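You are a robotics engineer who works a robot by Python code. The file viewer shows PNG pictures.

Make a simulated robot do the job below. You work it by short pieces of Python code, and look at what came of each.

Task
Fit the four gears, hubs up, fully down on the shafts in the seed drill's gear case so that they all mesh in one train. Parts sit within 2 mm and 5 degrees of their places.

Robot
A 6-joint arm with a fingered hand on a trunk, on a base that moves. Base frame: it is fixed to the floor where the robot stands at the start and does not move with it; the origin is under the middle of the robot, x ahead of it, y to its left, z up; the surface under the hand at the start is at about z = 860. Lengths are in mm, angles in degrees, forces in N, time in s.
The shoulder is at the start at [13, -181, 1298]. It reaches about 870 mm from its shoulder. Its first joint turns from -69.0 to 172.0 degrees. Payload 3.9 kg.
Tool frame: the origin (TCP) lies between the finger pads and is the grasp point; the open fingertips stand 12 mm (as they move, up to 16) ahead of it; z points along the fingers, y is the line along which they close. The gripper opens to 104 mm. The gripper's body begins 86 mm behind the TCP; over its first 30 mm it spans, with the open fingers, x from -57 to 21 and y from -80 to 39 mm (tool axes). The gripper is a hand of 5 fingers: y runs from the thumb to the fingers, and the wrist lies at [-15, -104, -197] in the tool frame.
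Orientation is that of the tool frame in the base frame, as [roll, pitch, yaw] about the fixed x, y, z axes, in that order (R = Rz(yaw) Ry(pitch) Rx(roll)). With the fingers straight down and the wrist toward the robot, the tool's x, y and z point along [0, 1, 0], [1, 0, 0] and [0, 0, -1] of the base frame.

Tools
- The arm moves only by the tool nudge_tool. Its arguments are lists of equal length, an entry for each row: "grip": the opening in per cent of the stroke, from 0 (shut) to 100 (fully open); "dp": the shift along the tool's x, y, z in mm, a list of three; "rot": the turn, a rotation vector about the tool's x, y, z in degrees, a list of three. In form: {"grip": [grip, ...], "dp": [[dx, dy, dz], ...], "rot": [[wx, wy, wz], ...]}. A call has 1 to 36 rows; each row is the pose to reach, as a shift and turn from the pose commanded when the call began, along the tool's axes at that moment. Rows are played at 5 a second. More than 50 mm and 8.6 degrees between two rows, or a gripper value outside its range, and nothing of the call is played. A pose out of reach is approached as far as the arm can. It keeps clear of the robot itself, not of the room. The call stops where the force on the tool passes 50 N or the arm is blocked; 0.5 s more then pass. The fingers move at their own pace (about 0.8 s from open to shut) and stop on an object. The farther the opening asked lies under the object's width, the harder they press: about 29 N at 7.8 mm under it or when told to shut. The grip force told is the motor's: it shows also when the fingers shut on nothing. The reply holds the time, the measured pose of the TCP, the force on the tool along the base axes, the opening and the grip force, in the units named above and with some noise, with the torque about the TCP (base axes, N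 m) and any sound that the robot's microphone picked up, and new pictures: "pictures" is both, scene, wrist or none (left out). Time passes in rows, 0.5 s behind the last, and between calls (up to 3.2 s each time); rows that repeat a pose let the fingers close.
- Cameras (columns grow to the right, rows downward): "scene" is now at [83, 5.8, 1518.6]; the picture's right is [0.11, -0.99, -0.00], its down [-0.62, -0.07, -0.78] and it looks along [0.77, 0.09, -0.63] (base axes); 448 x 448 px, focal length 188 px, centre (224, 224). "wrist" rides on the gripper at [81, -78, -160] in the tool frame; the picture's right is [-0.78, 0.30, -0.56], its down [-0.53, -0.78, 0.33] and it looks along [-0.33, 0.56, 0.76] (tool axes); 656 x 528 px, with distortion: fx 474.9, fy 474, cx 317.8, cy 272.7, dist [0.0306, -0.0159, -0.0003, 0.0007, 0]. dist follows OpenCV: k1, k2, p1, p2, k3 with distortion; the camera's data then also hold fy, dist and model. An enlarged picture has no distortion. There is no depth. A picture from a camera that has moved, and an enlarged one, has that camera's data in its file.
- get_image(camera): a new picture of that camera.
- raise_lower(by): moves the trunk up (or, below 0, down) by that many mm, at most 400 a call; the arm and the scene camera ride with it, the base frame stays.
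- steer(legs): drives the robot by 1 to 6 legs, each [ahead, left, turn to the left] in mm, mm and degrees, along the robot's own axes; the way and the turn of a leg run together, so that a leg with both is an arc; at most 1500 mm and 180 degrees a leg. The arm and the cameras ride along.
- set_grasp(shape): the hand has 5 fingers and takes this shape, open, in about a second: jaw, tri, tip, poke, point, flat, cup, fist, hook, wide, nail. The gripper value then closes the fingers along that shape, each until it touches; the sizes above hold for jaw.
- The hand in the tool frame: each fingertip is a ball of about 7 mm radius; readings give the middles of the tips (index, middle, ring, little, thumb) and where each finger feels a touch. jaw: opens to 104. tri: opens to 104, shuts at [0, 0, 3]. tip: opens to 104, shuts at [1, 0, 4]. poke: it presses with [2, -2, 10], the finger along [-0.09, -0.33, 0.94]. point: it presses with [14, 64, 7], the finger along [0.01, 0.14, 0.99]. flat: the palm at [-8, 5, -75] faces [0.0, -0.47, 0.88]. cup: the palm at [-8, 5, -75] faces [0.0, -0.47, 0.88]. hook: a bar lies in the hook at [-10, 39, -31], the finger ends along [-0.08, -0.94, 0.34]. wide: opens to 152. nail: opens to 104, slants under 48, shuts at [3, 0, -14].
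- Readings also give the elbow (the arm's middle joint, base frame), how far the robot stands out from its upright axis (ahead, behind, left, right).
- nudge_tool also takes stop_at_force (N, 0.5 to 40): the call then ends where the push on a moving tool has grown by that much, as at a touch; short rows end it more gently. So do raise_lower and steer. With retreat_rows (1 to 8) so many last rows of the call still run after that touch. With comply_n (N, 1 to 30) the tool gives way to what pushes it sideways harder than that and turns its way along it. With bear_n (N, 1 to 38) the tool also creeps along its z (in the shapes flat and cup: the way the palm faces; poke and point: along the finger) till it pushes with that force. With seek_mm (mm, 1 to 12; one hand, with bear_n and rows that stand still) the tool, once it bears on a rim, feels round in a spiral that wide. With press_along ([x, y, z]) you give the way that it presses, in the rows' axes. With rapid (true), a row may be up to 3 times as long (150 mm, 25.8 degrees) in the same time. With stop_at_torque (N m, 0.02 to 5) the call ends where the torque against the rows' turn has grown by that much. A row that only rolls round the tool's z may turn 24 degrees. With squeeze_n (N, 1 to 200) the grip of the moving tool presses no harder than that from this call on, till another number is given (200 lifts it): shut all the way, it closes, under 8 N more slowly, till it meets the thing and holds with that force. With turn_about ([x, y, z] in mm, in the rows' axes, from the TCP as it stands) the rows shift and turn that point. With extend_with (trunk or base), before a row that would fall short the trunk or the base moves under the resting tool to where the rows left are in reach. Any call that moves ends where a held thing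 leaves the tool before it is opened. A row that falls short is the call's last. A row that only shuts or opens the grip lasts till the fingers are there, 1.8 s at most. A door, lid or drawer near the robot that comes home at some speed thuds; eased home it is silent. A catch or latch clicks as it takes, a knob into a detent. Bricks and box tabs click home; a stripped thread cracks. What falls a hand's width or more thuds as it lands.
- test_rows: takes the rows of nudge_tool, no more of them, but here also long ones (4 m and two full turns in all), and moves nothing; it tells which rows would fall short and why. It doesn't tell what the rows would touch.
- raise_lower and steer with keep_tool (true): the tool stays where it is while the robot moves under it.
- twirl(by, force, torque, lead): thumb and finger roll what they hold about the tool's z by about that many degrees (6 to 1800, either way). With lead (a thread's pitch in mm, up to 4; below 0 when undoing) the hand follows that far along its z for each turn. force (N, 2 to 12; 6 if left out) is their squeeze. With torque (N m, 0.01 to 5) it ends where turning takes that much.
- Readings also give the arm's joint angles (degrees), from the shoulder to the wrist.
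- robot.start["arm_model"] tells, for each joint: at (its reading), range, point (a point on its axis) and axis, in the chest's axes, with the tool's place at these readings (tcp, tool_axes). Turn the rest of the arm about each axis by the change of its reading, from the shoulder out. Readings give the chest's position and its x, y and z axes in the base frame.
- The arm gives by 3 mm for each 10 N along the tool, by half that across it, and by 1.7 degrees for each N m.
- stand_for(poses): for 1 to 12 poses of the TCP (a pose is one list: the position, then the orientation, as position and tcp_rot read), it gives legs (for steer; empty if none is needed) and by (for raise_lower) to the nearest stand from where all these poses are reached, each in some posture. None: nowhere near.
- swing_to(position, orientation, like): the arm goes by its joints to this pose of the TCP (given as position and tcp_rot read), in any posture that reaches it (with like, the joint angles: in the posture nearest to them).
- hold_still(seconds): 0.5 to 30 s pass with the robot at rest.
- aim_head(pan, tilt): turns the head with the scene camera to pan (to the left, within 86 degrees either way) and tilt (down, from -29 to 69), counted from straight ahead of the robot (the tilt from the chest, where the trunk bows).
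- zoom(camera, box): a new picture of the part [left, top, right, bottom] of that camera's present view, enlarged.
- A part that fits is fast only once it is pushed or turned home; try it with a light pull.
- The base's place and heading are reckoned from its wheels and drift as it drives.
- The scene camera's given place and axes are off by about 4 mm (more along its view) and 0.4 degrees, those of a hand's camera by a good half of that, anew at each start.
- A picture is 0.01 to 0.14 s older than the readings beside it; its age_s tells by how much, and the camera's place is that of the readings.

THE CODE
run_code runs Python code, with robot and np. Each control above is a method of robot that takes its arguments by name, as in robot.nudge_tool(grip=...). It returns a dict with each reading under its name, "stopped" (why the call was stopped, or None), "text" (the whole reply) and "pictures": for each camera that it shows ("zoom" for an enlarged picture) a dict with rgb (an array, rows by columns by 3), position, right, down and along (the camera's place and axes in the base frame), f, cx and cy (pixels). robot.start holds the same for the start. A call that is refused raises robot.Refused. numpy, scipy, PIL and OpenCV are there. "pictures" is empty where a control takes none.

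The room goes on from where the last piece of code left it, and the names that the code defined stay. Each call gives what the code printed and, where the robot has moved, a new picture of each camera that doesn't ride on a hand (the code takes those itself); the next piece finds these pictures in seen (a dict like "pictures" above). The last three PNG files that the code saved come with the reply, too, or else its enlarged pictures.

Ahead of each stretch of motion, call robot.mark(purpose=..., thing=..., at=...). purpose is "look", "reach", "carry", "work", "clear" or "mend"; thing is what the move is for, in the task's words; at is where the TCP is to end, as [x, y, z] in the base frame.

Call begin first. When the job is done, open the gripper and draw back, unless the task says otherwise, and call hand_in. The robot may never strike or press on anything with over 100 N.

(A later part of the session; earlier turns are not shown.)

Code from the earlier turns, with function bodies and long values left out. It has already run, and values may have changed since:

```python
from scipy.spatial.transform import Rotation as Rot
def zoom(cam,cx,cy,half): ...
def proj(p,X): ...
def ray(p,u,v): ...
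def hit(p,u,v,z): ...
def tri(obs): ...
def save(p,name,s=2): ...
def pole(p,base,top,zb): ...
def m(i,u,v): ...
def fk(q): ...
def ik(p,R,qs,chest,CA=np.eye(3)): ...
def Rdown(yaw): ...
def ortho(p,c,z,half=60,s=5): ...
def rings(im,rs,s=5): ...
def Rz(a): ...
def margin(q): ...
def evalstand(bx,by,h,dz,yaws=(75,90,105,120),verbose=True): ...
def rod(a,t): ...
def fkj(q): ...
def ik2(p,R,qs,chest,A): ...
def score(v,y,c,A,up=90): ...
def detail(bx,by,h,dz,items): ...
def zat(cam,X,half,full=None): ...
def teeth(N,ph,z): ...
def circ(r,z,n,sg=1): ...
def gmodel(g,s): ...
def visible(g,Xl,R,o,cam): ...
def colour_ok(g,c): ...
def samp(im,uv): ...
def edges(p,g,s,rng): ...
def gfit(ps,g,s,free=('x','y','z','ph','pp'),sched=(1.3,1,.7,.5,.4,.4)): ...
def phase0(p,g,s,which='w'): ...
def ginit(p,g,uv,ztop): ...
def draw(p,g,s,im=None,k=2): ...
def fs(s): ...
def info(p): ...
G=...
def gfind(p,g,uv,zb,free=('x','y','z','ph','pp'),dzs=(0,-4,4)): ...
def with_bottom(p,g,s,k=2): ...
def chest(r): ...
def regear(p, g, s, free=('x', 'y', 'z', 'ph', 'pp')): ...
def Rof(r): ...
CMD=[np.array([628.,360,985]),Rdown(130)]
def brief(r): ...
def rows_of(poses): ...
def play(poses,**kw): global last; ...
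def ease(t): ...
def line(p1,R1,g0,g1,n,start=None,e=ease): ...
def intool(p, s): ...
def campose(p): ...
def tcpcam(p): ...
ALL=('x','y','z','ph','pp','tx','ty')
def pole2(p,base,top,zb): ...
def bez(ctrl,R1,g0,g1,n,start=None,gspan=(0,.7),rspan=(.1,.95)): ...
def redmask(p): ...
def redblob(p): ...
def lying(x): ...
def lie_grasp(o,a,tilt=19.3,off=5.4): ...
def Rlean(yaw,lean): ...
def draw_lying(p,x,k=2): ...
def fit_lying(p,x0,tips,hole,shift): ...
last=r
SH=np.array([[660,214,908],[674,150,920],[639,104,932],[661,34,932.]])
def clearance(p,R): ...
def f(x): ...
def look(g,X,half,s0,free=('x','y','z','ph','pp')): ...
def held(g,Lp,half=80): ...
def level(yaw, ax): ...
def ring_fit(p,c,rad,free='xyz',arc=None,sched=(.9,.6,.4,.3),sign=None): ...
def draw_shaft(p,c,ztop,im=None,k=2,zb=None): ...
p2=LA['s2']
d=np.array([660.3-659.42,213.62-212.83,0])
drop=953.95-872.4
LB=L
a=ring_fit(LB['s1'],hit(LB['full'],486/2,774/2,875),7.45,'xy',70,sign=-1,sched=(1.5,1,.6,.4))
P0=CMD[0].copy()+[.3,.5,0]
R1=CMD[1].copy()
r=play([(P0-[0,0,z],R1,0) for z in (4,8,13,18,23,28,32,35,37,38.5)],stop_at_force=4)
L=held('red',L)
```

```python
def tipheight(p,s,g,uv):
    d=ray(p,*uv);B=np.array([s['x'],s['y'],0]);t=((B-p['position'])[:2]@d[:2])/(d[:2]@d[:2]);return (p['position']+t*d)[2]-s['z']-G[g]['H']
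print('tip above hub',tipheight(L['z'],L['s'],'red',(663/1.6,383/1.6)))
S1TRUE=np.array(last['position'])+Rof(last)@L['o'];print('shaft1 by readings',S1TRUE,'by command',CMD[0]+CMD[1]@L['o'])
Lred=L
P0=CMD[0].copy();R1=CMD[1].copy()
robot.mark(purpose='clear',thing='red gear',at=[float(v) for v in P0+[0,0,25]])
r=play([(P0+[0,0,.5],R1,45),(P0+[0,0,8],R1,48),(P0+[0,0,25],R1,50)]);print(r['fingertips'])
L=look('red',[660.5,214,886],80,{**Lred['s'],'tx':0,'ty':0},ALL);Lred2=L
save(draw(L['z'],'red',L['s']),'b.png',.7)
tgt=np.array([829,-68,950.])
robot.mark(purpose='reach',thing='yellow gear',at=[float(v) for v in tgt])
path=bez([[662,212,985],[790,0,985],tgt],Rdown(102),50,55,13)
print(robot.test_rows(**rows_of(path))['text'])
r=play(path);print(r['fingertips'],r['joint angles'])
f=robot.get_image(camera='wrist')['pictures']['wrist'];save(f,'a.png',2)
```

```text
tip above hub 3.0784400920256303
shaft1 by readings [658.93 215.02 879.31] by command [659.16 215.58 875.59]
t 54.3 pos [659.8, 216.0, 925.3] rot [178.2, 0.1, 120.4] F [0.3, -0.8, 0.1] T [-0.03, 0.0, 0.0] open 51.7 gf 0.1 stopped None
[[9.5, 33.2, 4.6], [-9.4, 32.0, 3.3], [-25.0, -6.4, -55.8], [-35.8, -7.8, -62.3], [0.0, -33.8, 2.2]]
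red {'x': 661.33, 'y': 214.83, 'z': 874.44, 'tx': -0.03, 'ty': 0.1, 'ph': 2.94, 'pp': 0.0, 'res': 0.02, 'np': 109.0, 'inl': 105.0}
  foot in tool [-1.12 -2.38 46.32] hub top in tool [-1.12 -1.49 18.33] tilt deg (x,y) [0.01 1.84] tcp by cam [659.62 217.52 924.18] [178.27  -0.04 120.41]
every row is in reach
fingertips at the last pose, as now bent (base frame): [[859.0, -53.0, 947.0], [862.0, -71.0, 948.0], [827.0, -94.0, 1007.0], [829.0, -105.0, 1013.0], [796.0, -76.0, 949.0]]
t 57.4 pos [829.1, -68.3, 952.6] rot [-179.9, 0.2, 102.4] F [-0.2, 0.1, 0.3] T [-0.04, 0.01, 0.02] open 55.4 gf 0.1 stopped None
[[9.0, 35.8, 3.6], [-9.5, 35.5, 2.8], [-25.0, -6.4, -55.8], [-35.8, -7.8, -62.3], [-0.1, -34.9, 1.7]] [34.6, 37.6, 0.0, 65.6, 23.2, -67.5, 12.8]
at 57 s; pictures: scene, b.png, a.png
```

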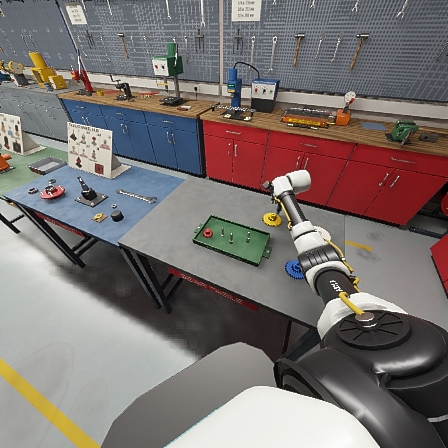

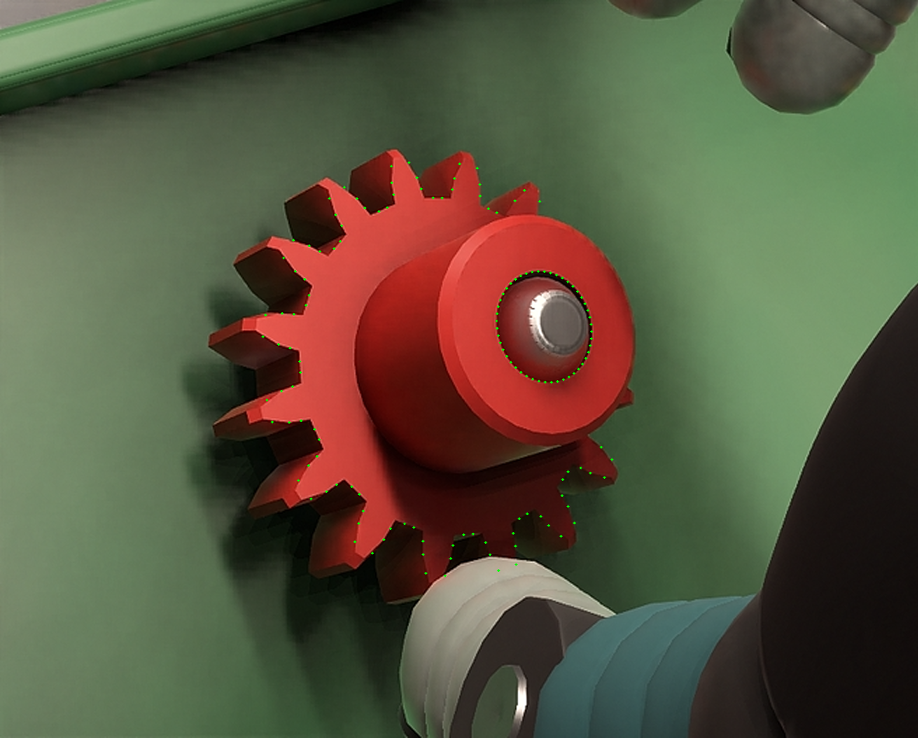

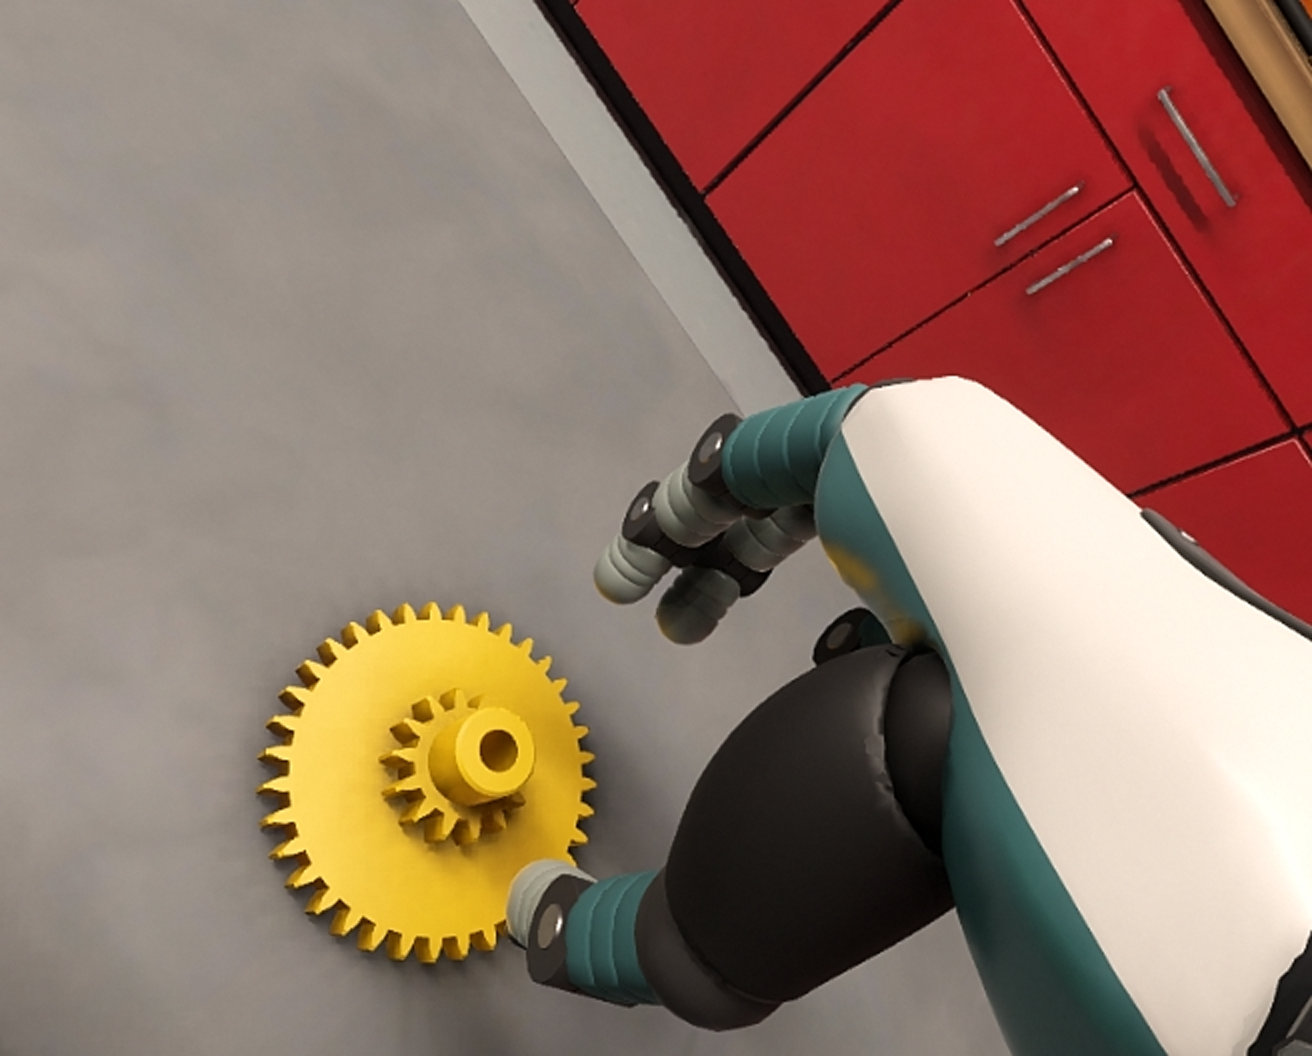

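```python
def first_look(g,uv_full,half):
    f=robot.get_image(camera='wrist')['pictures']['wrist'];top=hit(f,*uv_full,856.5+G[g]['H'])
    z=zat('wrist',top-[0,0,G[g]['H']*.7],half,f);s=gfind(z,g,proj(z,top)[0],856.5)
    return look(g,top-[0,0,G[g]['H']*.7],half,s)
L=first_look('yellow',(249,375),105);Ly=L
save(draw(L['z'],'yellow',L['s']),'b.png',.7)
S15={'full':robot.get_image(camera='scene')['pictures']['scene']}
S15['case']=zat('scene',[660,130,890],30,S15['full']);save(S15['case'],'c.png',2)
def to_grasp(L,g,depth=4.0):
    top=L['o']+L['ax']*G[g]['H'];return CMD[0]+CMD[1]@(top-np.array([0,-.3,-depth]))
tgt=to_grasp(L,'yellow');print(tgt)
robot.mark(purpose='reach',thing='yellow gear',at=[float(v) for v in tgt])
r=play(line(tgt,CMD[1],55,48,6));print(r['fingertips'])
L=look('yellow',[L['s']['x'],L['s']['y'],868],130,L['s'])
save(draw(L['z'],'yellow',L['s']),'a.png',.7)
```

```text
yellow {'x': 831.88, 'y': -67.22, 'z': 856.6, 'tx': 0.0, 'ty': 0.0, 'ph': 3.59, 'pp': 19.23, 'res': 0.03, 'np': 292.0, 'inl': 286.0}
  foot in tool [ 2.37  1.76 91.01] hub top in tool [ 2.34  1.75 51.01] tilt deg (x,y) [-0.03 -0.02] tcp by cam [829.27 -68.01 951.01] [-179.98    0.03  102.36]
[830.52 -65.28 894.99]
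t 58.9 pos [832.6, -65.6, 895.9] rot [-179.8, 0.2, 102.5] F [-0.6, -0.3, 0.4] T [0.0, 0.0, 0.02] open 50.4 gf 0.1 stopped None
[[9.1, 31.7, 4.0], [-8.6, 33.5, 2.7], [-25.1, -7.5, -55.3], [-35.8, -8.5, -60.3], [-0.5, -31.9, 2.7]]
yellow {'x': 832.13, 'y': -67.07, 'z': 857.29, 'tx': 0.0, 'ty': 0.0, 'ph': 3.53, 'pp': 19.21, 'res': 0.03, 'np': 238.0, 'inl': 231.0}
  foot in tool [ 0.93 -0.71 34.76] hub top in tool [ 0.85 -0.76 -5.24] tilt deg (x,y) [-0.11 -0.07] tcp by cam [831.64 -65.9  895.45] [-179.93    0.11  102.32]
at 59 s; pictures: scene, b.png, c.png, a.png
```

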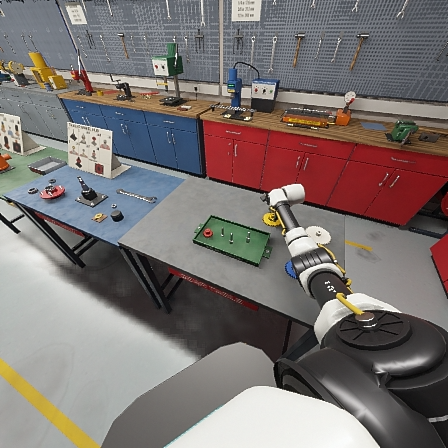

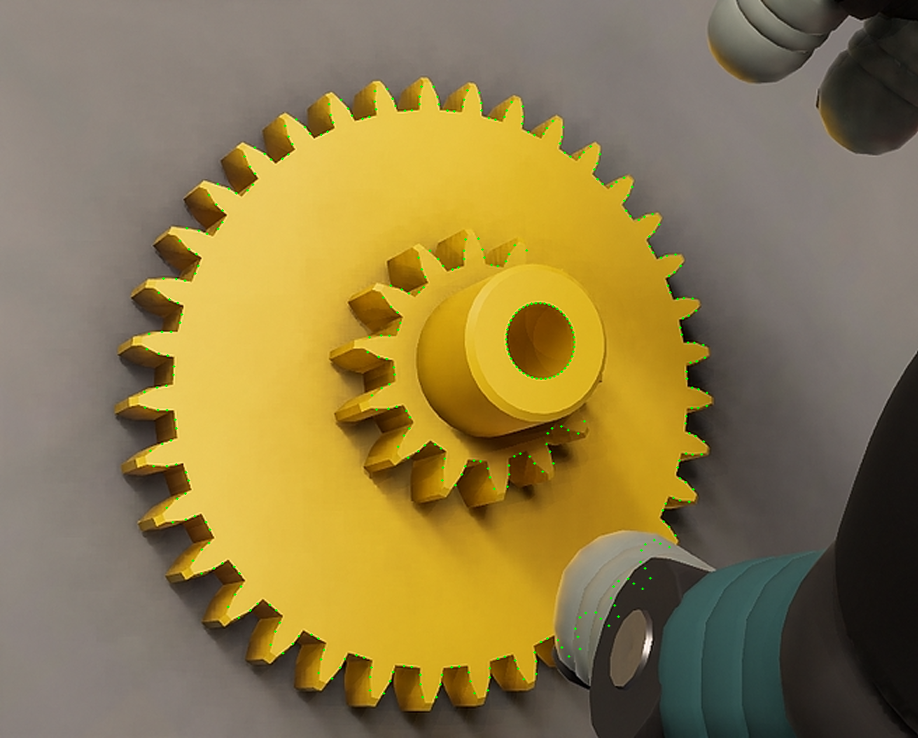

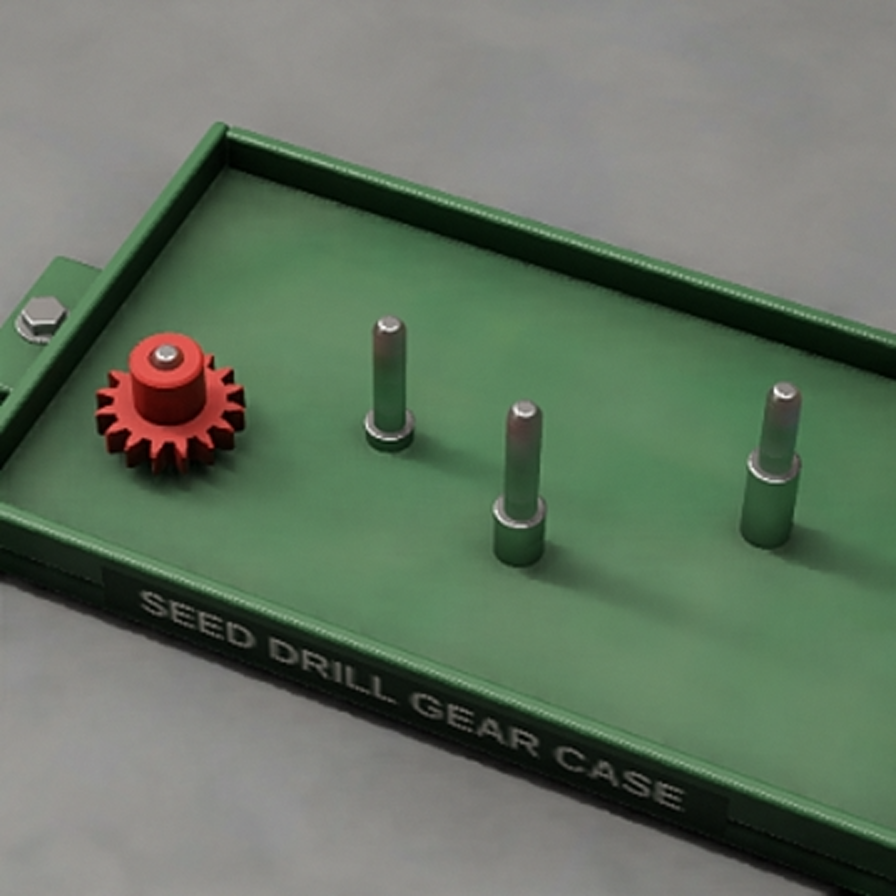

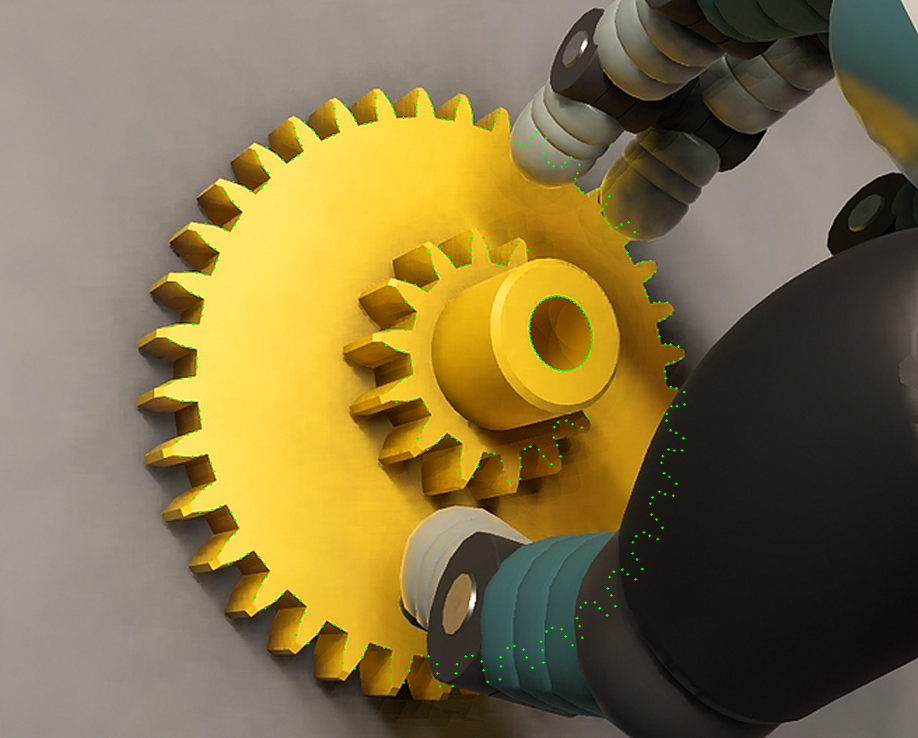

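```python
tgt=to_grasp(L,'yellow')
robot.mark(purpose='reach',thing='yellow gear',at=[float(v) for v in tgt])
r=play([(tgt,CMD[1],48)]+[(tgt,CMD[1],0)]*5,squeeze_n=7);print(r['fingertips'],r.get('touch'))
L=held('yellow',L,130)
save(draw(L['z'],'yellow',L['s']),'a.png',.8)
```

```text
t 62.0 pos [830.6, -66.2, 896.8] rot [-179.8, 0.2, 102.5] F [-0.2, 0.0, 0.1] T [-0.04, -0.02, -0.02] open 15.6 gf 5.6 stopped None
[[9.0, 10.0, 4.0], [-9.3, 11.3, 2.7], [-25.0, -6.5, -63.2], [-35.4, -7.2, -69.0], [0.3, -19.6, 3.1]] [[5.0, 5.9, 4.4], [-5.5, 7.2, 3.2], None, None, [-1.1, -12.3, 3.0]]
yellow {'x': 827.79, 'y': -68.97, 'z': 856.03, 'tx': 0.03, 'ty': 0.15, 'ph': 5.62, 'pp': 21.36, 'res': 0.03, 'np': 227.0, 'inl': 219.0}
  foot in tool [-1.45 -3.86 35.99] hub top in tool [-1.48 -3.85 -4.01] tilt deg (x,y) [-0.05  0.03] tcp by cam [829.91 -64.89 895.41] [-179.88   -0.02  102.39]
at 62 s; pictures: scene, a.png
```

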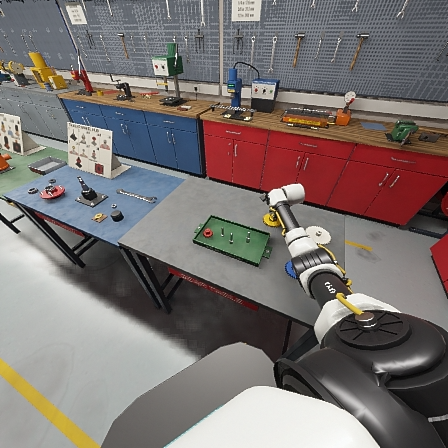

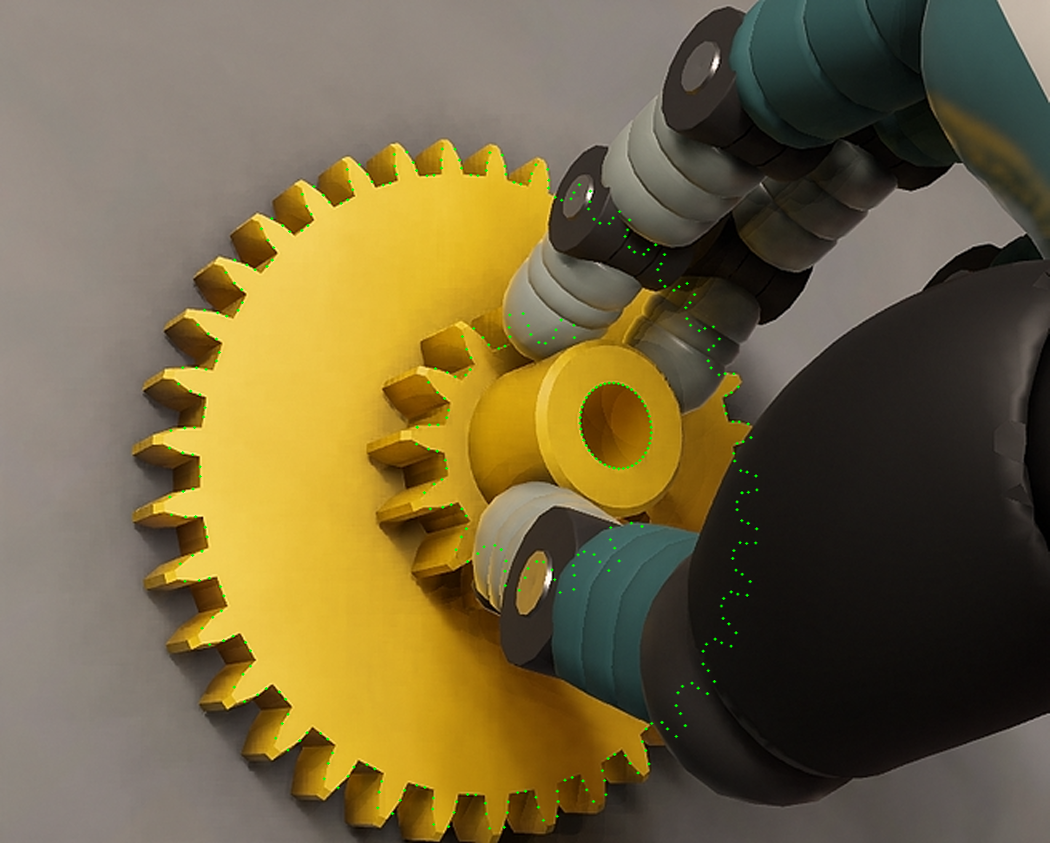

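```python
tgt=CMD[0]+np.array([0,0,25.])
robot.mark(purpose='carry',thing='yellow gear',at=[float(v) for v in tgt])
r=play(line(tgt,CMD[1],0,0,5));print(r['fingertips'],r.get('touch'))
L=held('yellow',L,130)
save(draw(L['z'],'yellow',L['s']),'a.png',.8)
```

```text
t 63.5 pos [829.3, -64.2, 923.0] rot [-179.8, 0.2, 102.4] F [0.4, 0.9, -1.2] T [-0.02, -0.03, -0.02] open 15.2 gf 7.1 stopped None
[[9.0, 10.0, 4.0], [-8.8, 11.8, 2.5], [-25.3, -4.6, -64.9], [-36.9, -4.5, -69.9], [-0.8, -17.4, 2.4]] [[5.1, 6.4, 4.0], [-6.1, 7.4, 3.1], None, None, [-1.5, -12.1, 3.1]]
yellow {'x': 828.98, 'y': -69.76, 'z': 881.65, 'tx': 0.68, 'ty': 1.29, 'ph': 6.89, 'pp': 22.54, 'res': 0.03, 'np': 227.0, 'inl': 217.0}
  foot in tool [-1.15 -3.91 36.22] hub top in tool [-1.85 -3.2  -3.77] tilt deg (x,y) [-1.    1.02] tcp by cam [831.18 -65.9  921.26] [-179.9     0.07  102.45]
at 64 s; pictures: scene, a.png
```

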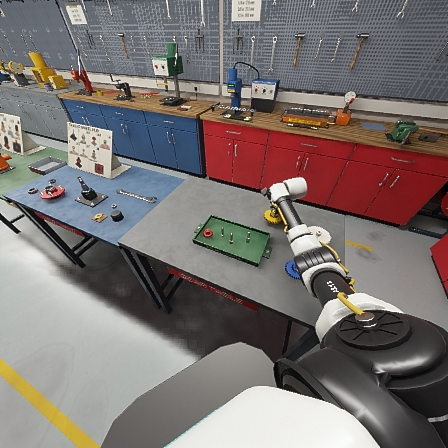

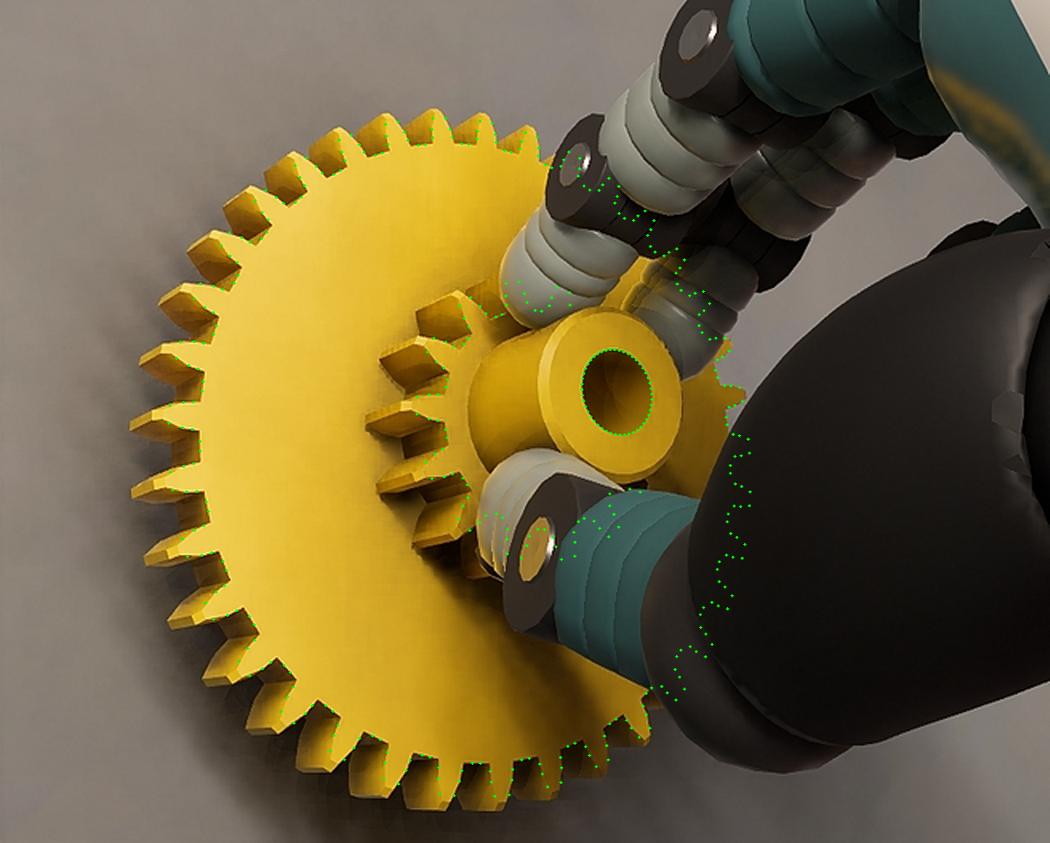

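```python
def mesh_phase(cA,phA,NA,cB,NB):
    th=np.degrees(np.arctan2(cB[1]-cA[1],cB[0]-cA[0]));a=(th-phA)*NA/360
    return (th+180-(0.5-a)*360/NB)%(360/NB)
def wrap(x,p): return (x+p/2)%p-p/2
V12=np.array([14.04,-64.26,0])
need=mesh_phase([0,0],Lred2['s']['ph'],16,V12,36);print('need',need)
yaw=102+10+wrap(need-L['s']['ph'],10);yaw+=10 if yaw<110 else 0;print('yaw',yaw)
R1=level(yaw,L['ax']);tgt=np.array([673.2,151.3,936])-R1@L['o']
robot.mark(purpose='carry',thing='yellow gear',at=[float(v) for v in tgt])
path=bez([[826,-60,1005],[720,120,1000],tgt],R1,0,0,16)
for p_,R_,g in path:
    foot=p_+R_@L['o'];print(foot.round(),[round(np.linalg.norm(foot[:2]-s_[:2])) for s_ in SH[1:]],end=' ; ')
r=play(path);print(r['fingertips'],r.get('touch'))
L=held('yellow',L,130)
Lr=look('red',[660.5,214,886],55,{**Lred2['s'],'tx':0,'ty':0})
save(L['full'],'a.png',2);save(draw(Lr['z'],'red',Lr['s']),'b.png',.6)
```

```text
need 1.4979345361083318
yaw 116.60753090949802
[826. -66. 888.] [264, 253, 193] ; [825. -64. 898.] [262, 251, 191] ; [821. -58. 911.] [255, 244, 185] ; [814. -47. 924.] [242, 231, 173] ; [804. -30. 935.] [222, 213, 157] ; [791. -10. 944.] [198, 190, 138] ; [777.  12. 949.] [172, 166, 118] ; [762.  35. 953.] [145, 141, 101] ; [747.  58. 954.] [117, 117, 89] ; [732.  81. 954.] [90, 96, 85] ; [717. 101. 952.] [65, 78, 87] ; [704. 119. 949.] [43, 66, 95] ; [692. 133. 945.] [25, 60, 104] ; [682. 143. 941.] [10, 58, 111] ; [676. 149. 937.] [2, 58, 116] ; [673. 151. 936.] [2, 58, 118] ; t 67.1 pos [675.5, 154.6, 973.2] rot [178.9, 0.8, 116.7] F [0.8, 0.3, -1.1] T [0.0, 0.02, 0.01] open 15.1 gf 7.4 stopped None
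[[9.0, 10.0, 4.0], [-8.7, 13.8, 4.2], [-25.3, -4.6, -64.9], [-36.9, -4.5, -69.9], [-0.8, -17.4, 2.4]] [[5.3, 6.9, 4.0], [-6.4, 8.9, 3.1], None, None, [-0.9, -11.5, 3.0]]
yellow {'x': 673.77, 'y': 149.9, 'z': 932.75, 'tx': 0.28, 'ty': 0.29, 'ph': 1.49, 'pp': 11.39, 'res': 0.03, 'np': 212.0, 'inl': 203.0}
  foot in tool [-1.2  -3.96 36.33] hub top in tool [-1.93 -3.13 -3.65] tilt deg (x,y) [-1.04  1.19] tcp by cam [674.07 154.26 972.5 ] [178.95   0.66 116.76]
red {'x': 659.92, 'y': 214.28, 'z': 873.76, 'tx': 0.0, 'ty': 0.0, 'ph': 2.99, 'pp': 0.0, 'res': 0.02, 'np': 144.0, 'inl': 140.0}
  foot in tool [63.19 11.58 94.89] hub top in tool [62.87 12.09 66.9 ] tilt deg (x,y) [-0.66  1.05] tcp by cam [674.07 154.26 972.5 ] [178.95   0.66 116.76]
at 67 s; pictures: scene, a.png, b.png
```

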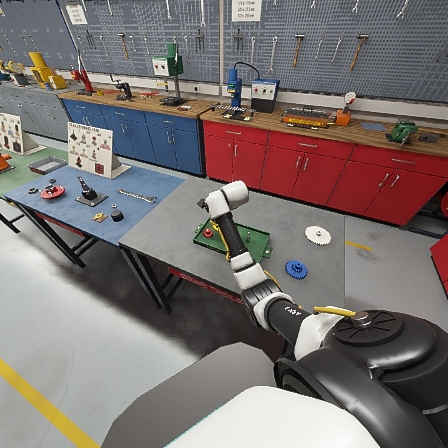

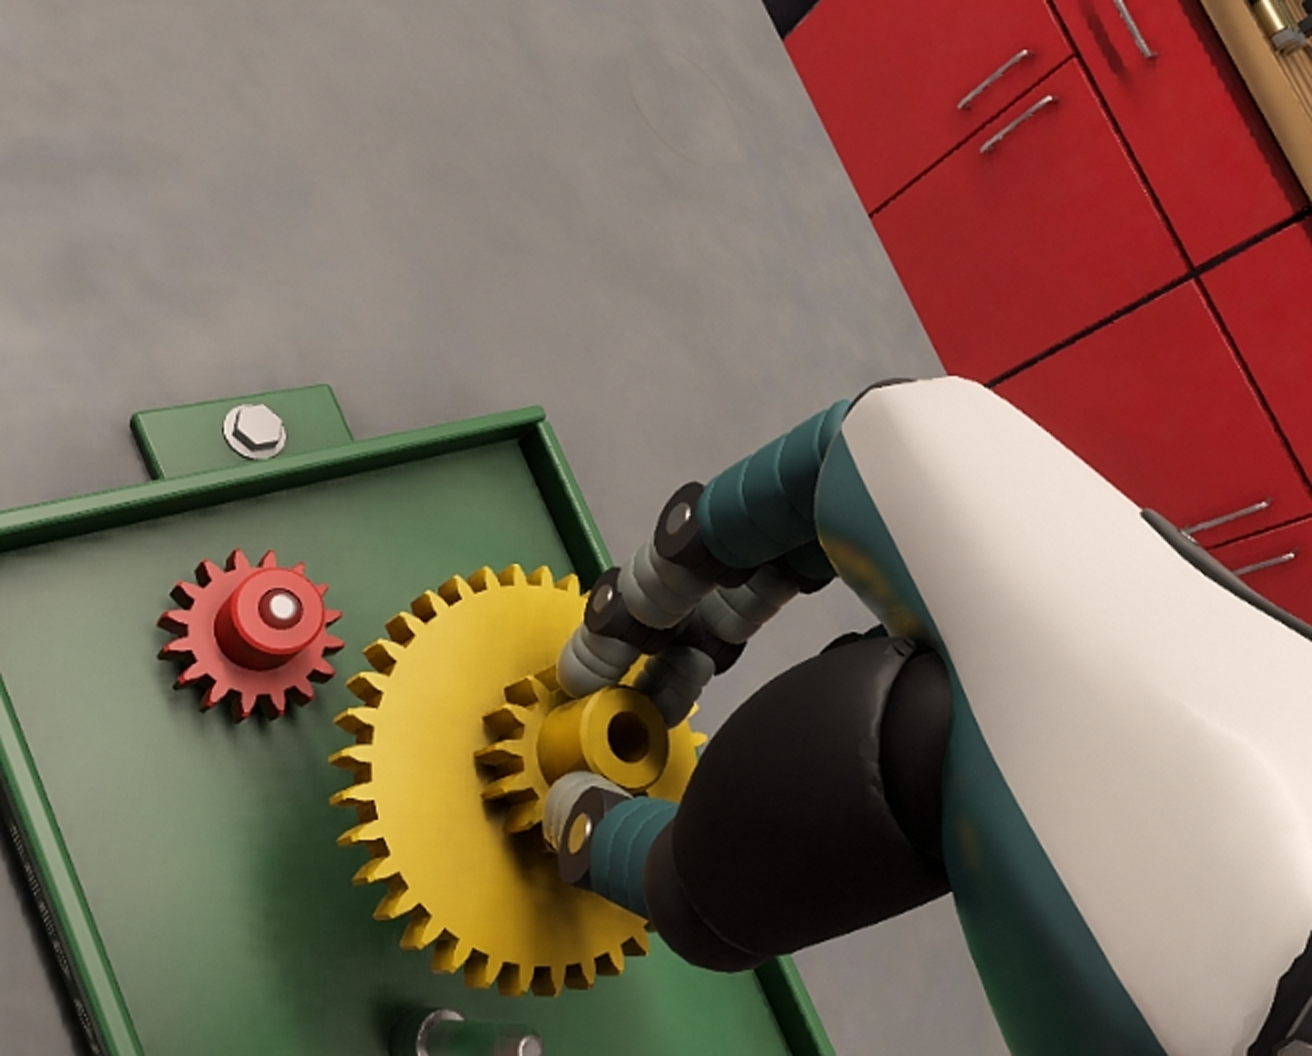

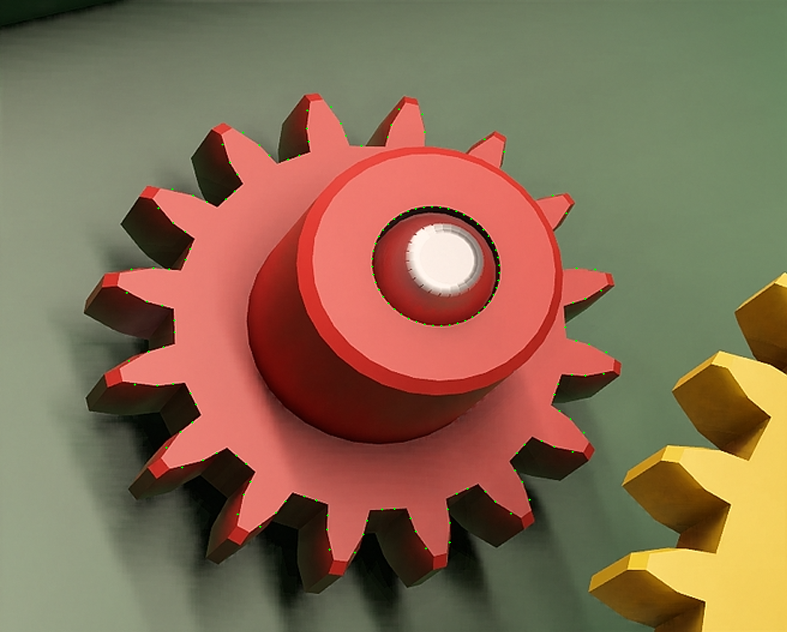

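```python
LC=L;LCr=Lr
LC['s3']=zat('wrist',[639,104,905],48,LC['full'])
save(LC['s3'],'c.png',2)
def aligned(L,target,dphi=0):
    # commanded pose that brings the held gear's foot by (target - foot), level, and turned by dphi
    s=L['s'];Rc=Rz(dphi)@Rot.from_rotvec(np.radians([-s['tx'],-s['ty'],0])).as_matrix()
    foot=CMD[0]+CMD[1]@L['o'];Rn=Rc@CMD[1]
    return foot+np.array(target)-[s['x'],s['y'],s['z']]-Rn@L['o'],Rn
seat=np.array([Lr['s']['x'],Lr['s']['y']-.2,Lr['s']['z']])+V12
Pn,Rn=aligned(L,seat,wrap(mesh_phase([0,0],Lr['s']['ph'],16,V12,36)-L['s']['ph'],10));print(Pn,CMD[0])
robot.mark(purpose='carry',thing='yellow gear',at=[float(v) for v in Pn])
hs=[54,49,44,39,34,29,24,19,14,10,6,3,1,-.5,-1.8]
r=play([(Pn+[0,0,h],Rn,0) for h in hs],stop_at_force=4);print(r['fingertips'],r.get('touch'))
L=held('yellow',L,130)
Lr=look('red',[660.5,214,886],70,Lr['s'])
save(L['full'],'a.png',2);save(draw(Lr['z'],'red',Lr['s']),'b.png',.7)
```

```text
[675.33 154.45 913.25] [675.32 154.36 972.25]
t 70.8 pos [675.7, 154.1, 916.0] rot [178.8, 1.2, 116.6] F [-1.3, 1.3, 1.1] T [0.02, 0.03, -0.01] open 14.0 gf 6.7 stopped stopped in row 15: the force on the tool changed by as much as was asked; the commanded pose now lies on the row's line, as far along as the tool got
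[[7.4, 9.1, 3.9], [-7.9, 12.4, 3.5], [-25.3, -4.6, -64.9], [-36.9, -4.5, -69.9], [0.5, -18.2, 3.2]] [[5.1, 6.3, 2.6], [-5.5, 8.0, 3.1], None, None, [0.8, -13.3, 3.3]]
yellow {'x': 673.61, 'y': 149.39, 'z': 875.73, 'tx': -0.06, 'ty': 0.08, 'ph': -0.02, 'pp': 9.92, 'res': 0.03, 'np': 223.0, 'inl': 213.0}
  foot in tool [-0.56 -4.83 36.28] hub top in tool [-1.37 -3.84 -3.7 ] tilt deg (x,y) [-1.16  1.42] tcp by cam [674.65 153.79 915.42] [178.68   1.17 116.73]
red {'x': 659.85, 'y': 213.99, 'z': 875.29, 'tx': 0.0, 'ty': 0.0, 'ph': 2.95, 'pp': 0.0, 'res': 0.02, 'np': 135.0, 'inl': 126.0}
  foot in tool [63.33 11.95 35.8 ] hub top in tool [62.76 12.6   7.81] tilt deg (x,y) [-1.17  1.32] tcp by cam [674.65 153.79 915.42] [178.68   1.17 116.73]
at 71 s; pictures: scene, c.png, a.png, b.png
```

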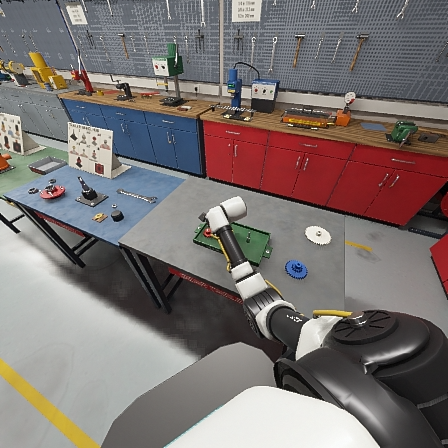

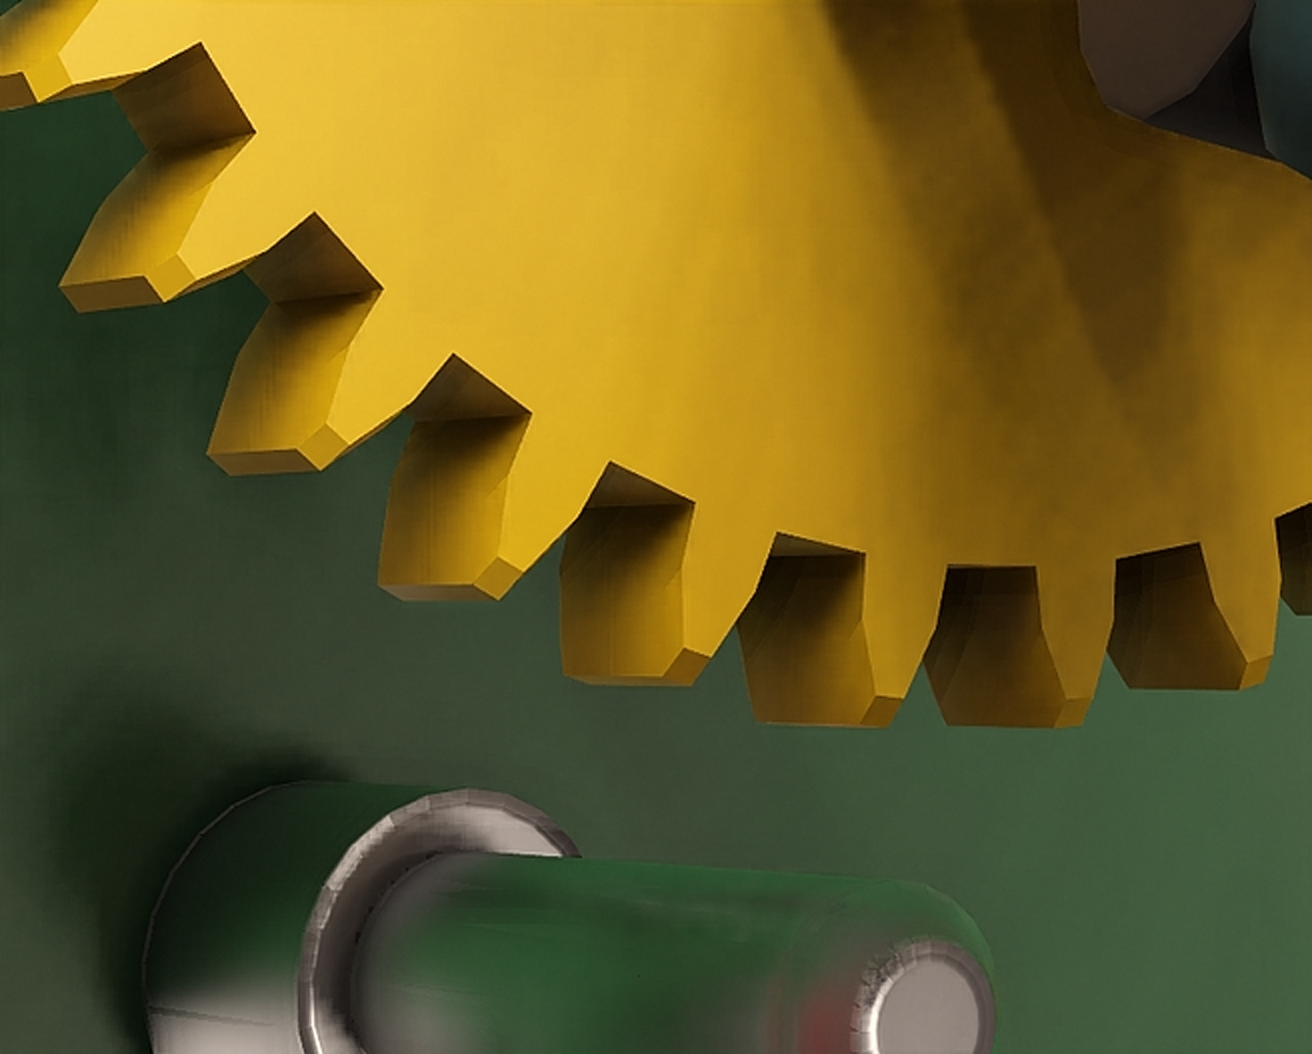

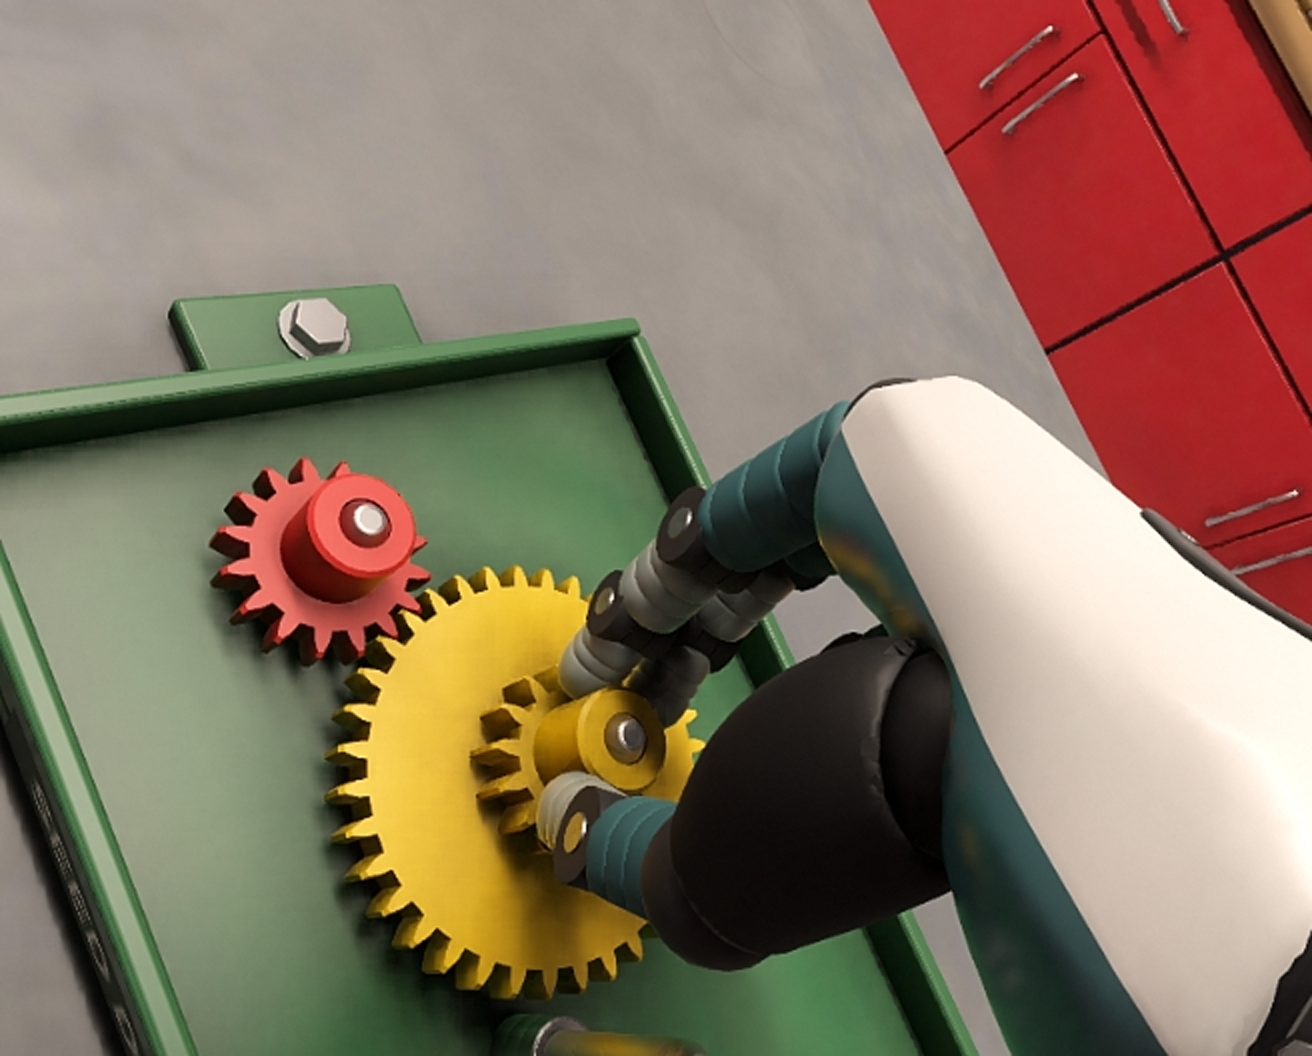

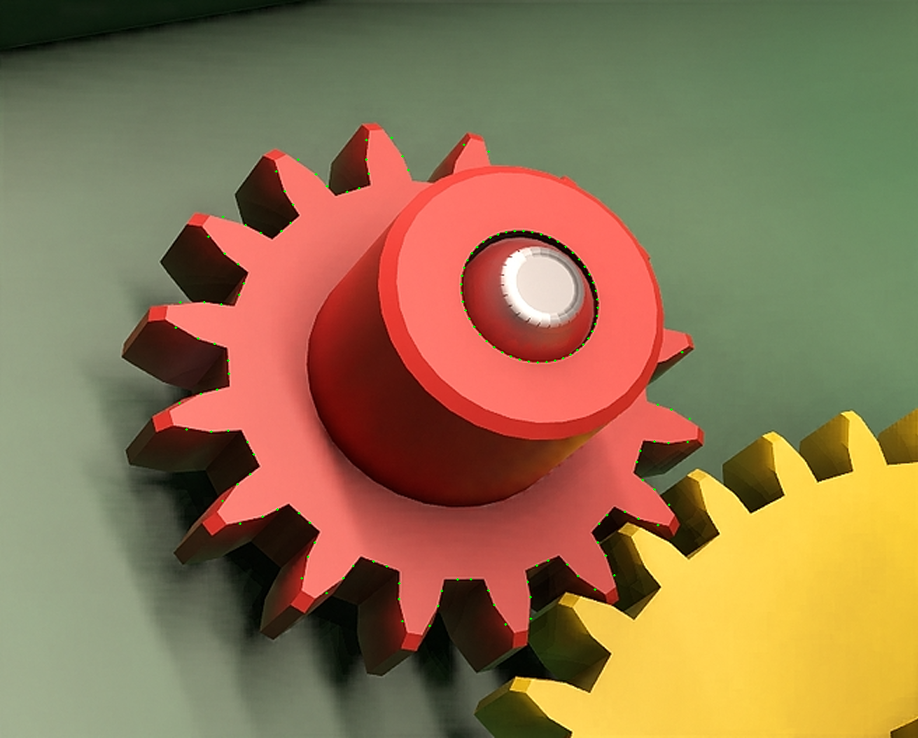

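```python
zr=LCr['s']['z'];rc=np.array([LCr['s']['x'],LCr['s']['y']-.2,zr])
t3=hit(LC['s3'],927/2,1018/2,zr+12+43.1);print('shaft3 top',t3)
x3=ring_fit(LC['s3'],[t3[0],t3[1],zr+12],5,'xy',60,sign=1);print('shaft3 foot',x3)
V13=t3-rc;V13[2]=12;V23=V13-V12;print(V23,np.linalg.norm(V23[:2]))
Lyel=L
CMD[0],CMD[1]=Pn+[0,0,.8],Rn
P0=CMD[0].copy();R1=CMD[1].copy()
robot.mark(purpose='clear',thing='yellow gear',at=[float(v) for v in P0+[0,0,52]])
Rv=Rdown(114)
r=play([(P0+[0,0,.5],R1,46),(P0+[0,0,8],R1,50),(P0+[0,0,24],R1,52),(P0+[0,0,42],Rv,52),(P0+[0,0,52],Rv,52)]);print(r['fingertips'])
Ly2=look('yellow',[673.6,149.4,888],115,{**Lyel['s'],'tx':0,'ty':0},ALL)
Lr2=look('red',[660.5,214,886],55,Lr['s'])
save(draw(Ly2['z'],'yellow',Ly2['s']),'b.png',.8)
c,A=chest(last)
detail(41,23,23,0,[('blue',70),('blue',80),('s3',105),('s3',115),('white',85),('s4',100)])
```

```text
shaft3 top [638.4  103.85 928.86]
shaft3 foot (array([637.84, 104.4 , 885.76,   5.  ]), 0.07408442447832222, 54)
[-35.56 -45.97  12.  ] 58.116733164776285
t 73.0 pos [674.8, 153.6, 966.4] rot [180.0, 0.0, 114.0] F [-0.2, 0.2, 0.2] T [0.04, -0.01, -0.04] open 53.4 gf 0.0 stopped None
[[8.7, 34.4, 3.7], [-8.5, 33.1, 3.7], [-24.6, -6.8, -56.2], [-36.4, -8.0, -61.3], [-0.2, -35.6, 2.5]]
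yellow {'x': 674.28, 'y': 148.86, 'z': 874.65, 'tx': -0.03, 'ty': 0.09, 'ph': -0.08, 'pp': 9.87, 'res': 0.03, 'np': 303.0, 'inl': 295.0}
  foot in tool [-1.24 -3.47 87.75] hub top in tool [-1.18 -3.44 47.75] tilt deg (x,y) [0.07 0.04] tcp by cam [675.32 152.83 965.8 ] [-179.94   -0.09  113.97]
red {'x': 660.67, 'y': 213.47, 'z': 873.88, 'tx': 0.0, 'ty': 0.0, 'ph': 2.84, 'pp': 0.0, 'res': 0.02, 'np': 147.0, 'inl': 140.0}
  foot in tool [63.33 10.35 88.6 ] hub top in tool [63.37 10.32 60.6 ] tilt deg (x,y) [ 0.09 -0.06] tcp by cam [675.32 152.83 965.8 ] [-179.94   -0.09  113.97]
stand 41 23 23 0
blue     70 | [-1, 19, 114, -7, -87, 47] | [3, 23, 121, -4, -98, 46] | [9, 26, 125, 0, -107, 45] [ 246. -241. 1006.]
blue     80 | [-4, 24, 116, 1, -82, 42] | [0, 30, 124, 6, -92, 43] | [5, 34, 128, 11, -101, 45] [ 241. -290. 1025.]
s3      105 | [29, -13, 84, -18, -76, 9] | [33, -14, 89, -19, -85, 7] | [38, -14, 92, -19, -92, 6] [ 294.   22. 1061.]
s3      115 | [29, -10, 86, -9, -77, -1] | [34, -11, 91, -10, -87, -2] | [38, -12, 93, -10, -94, -2] [ 302.    9. 1059.]
white    85 | [32, 33, 59, 19, -59, 14] | [33, 36, 68, 21, -68, 16] | [36, 38, 73, 22, -75, 16] [ 363. -256. 1099.]
s4      100 | [28, -3, 87, -11, -78, 12] | [32, -4, 92, -11, -88, 11] | [37, -4, 94, -12, -95, 9] [ 319.  -32. 1050.]
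at 73 s; pictures: scene, b.png
```

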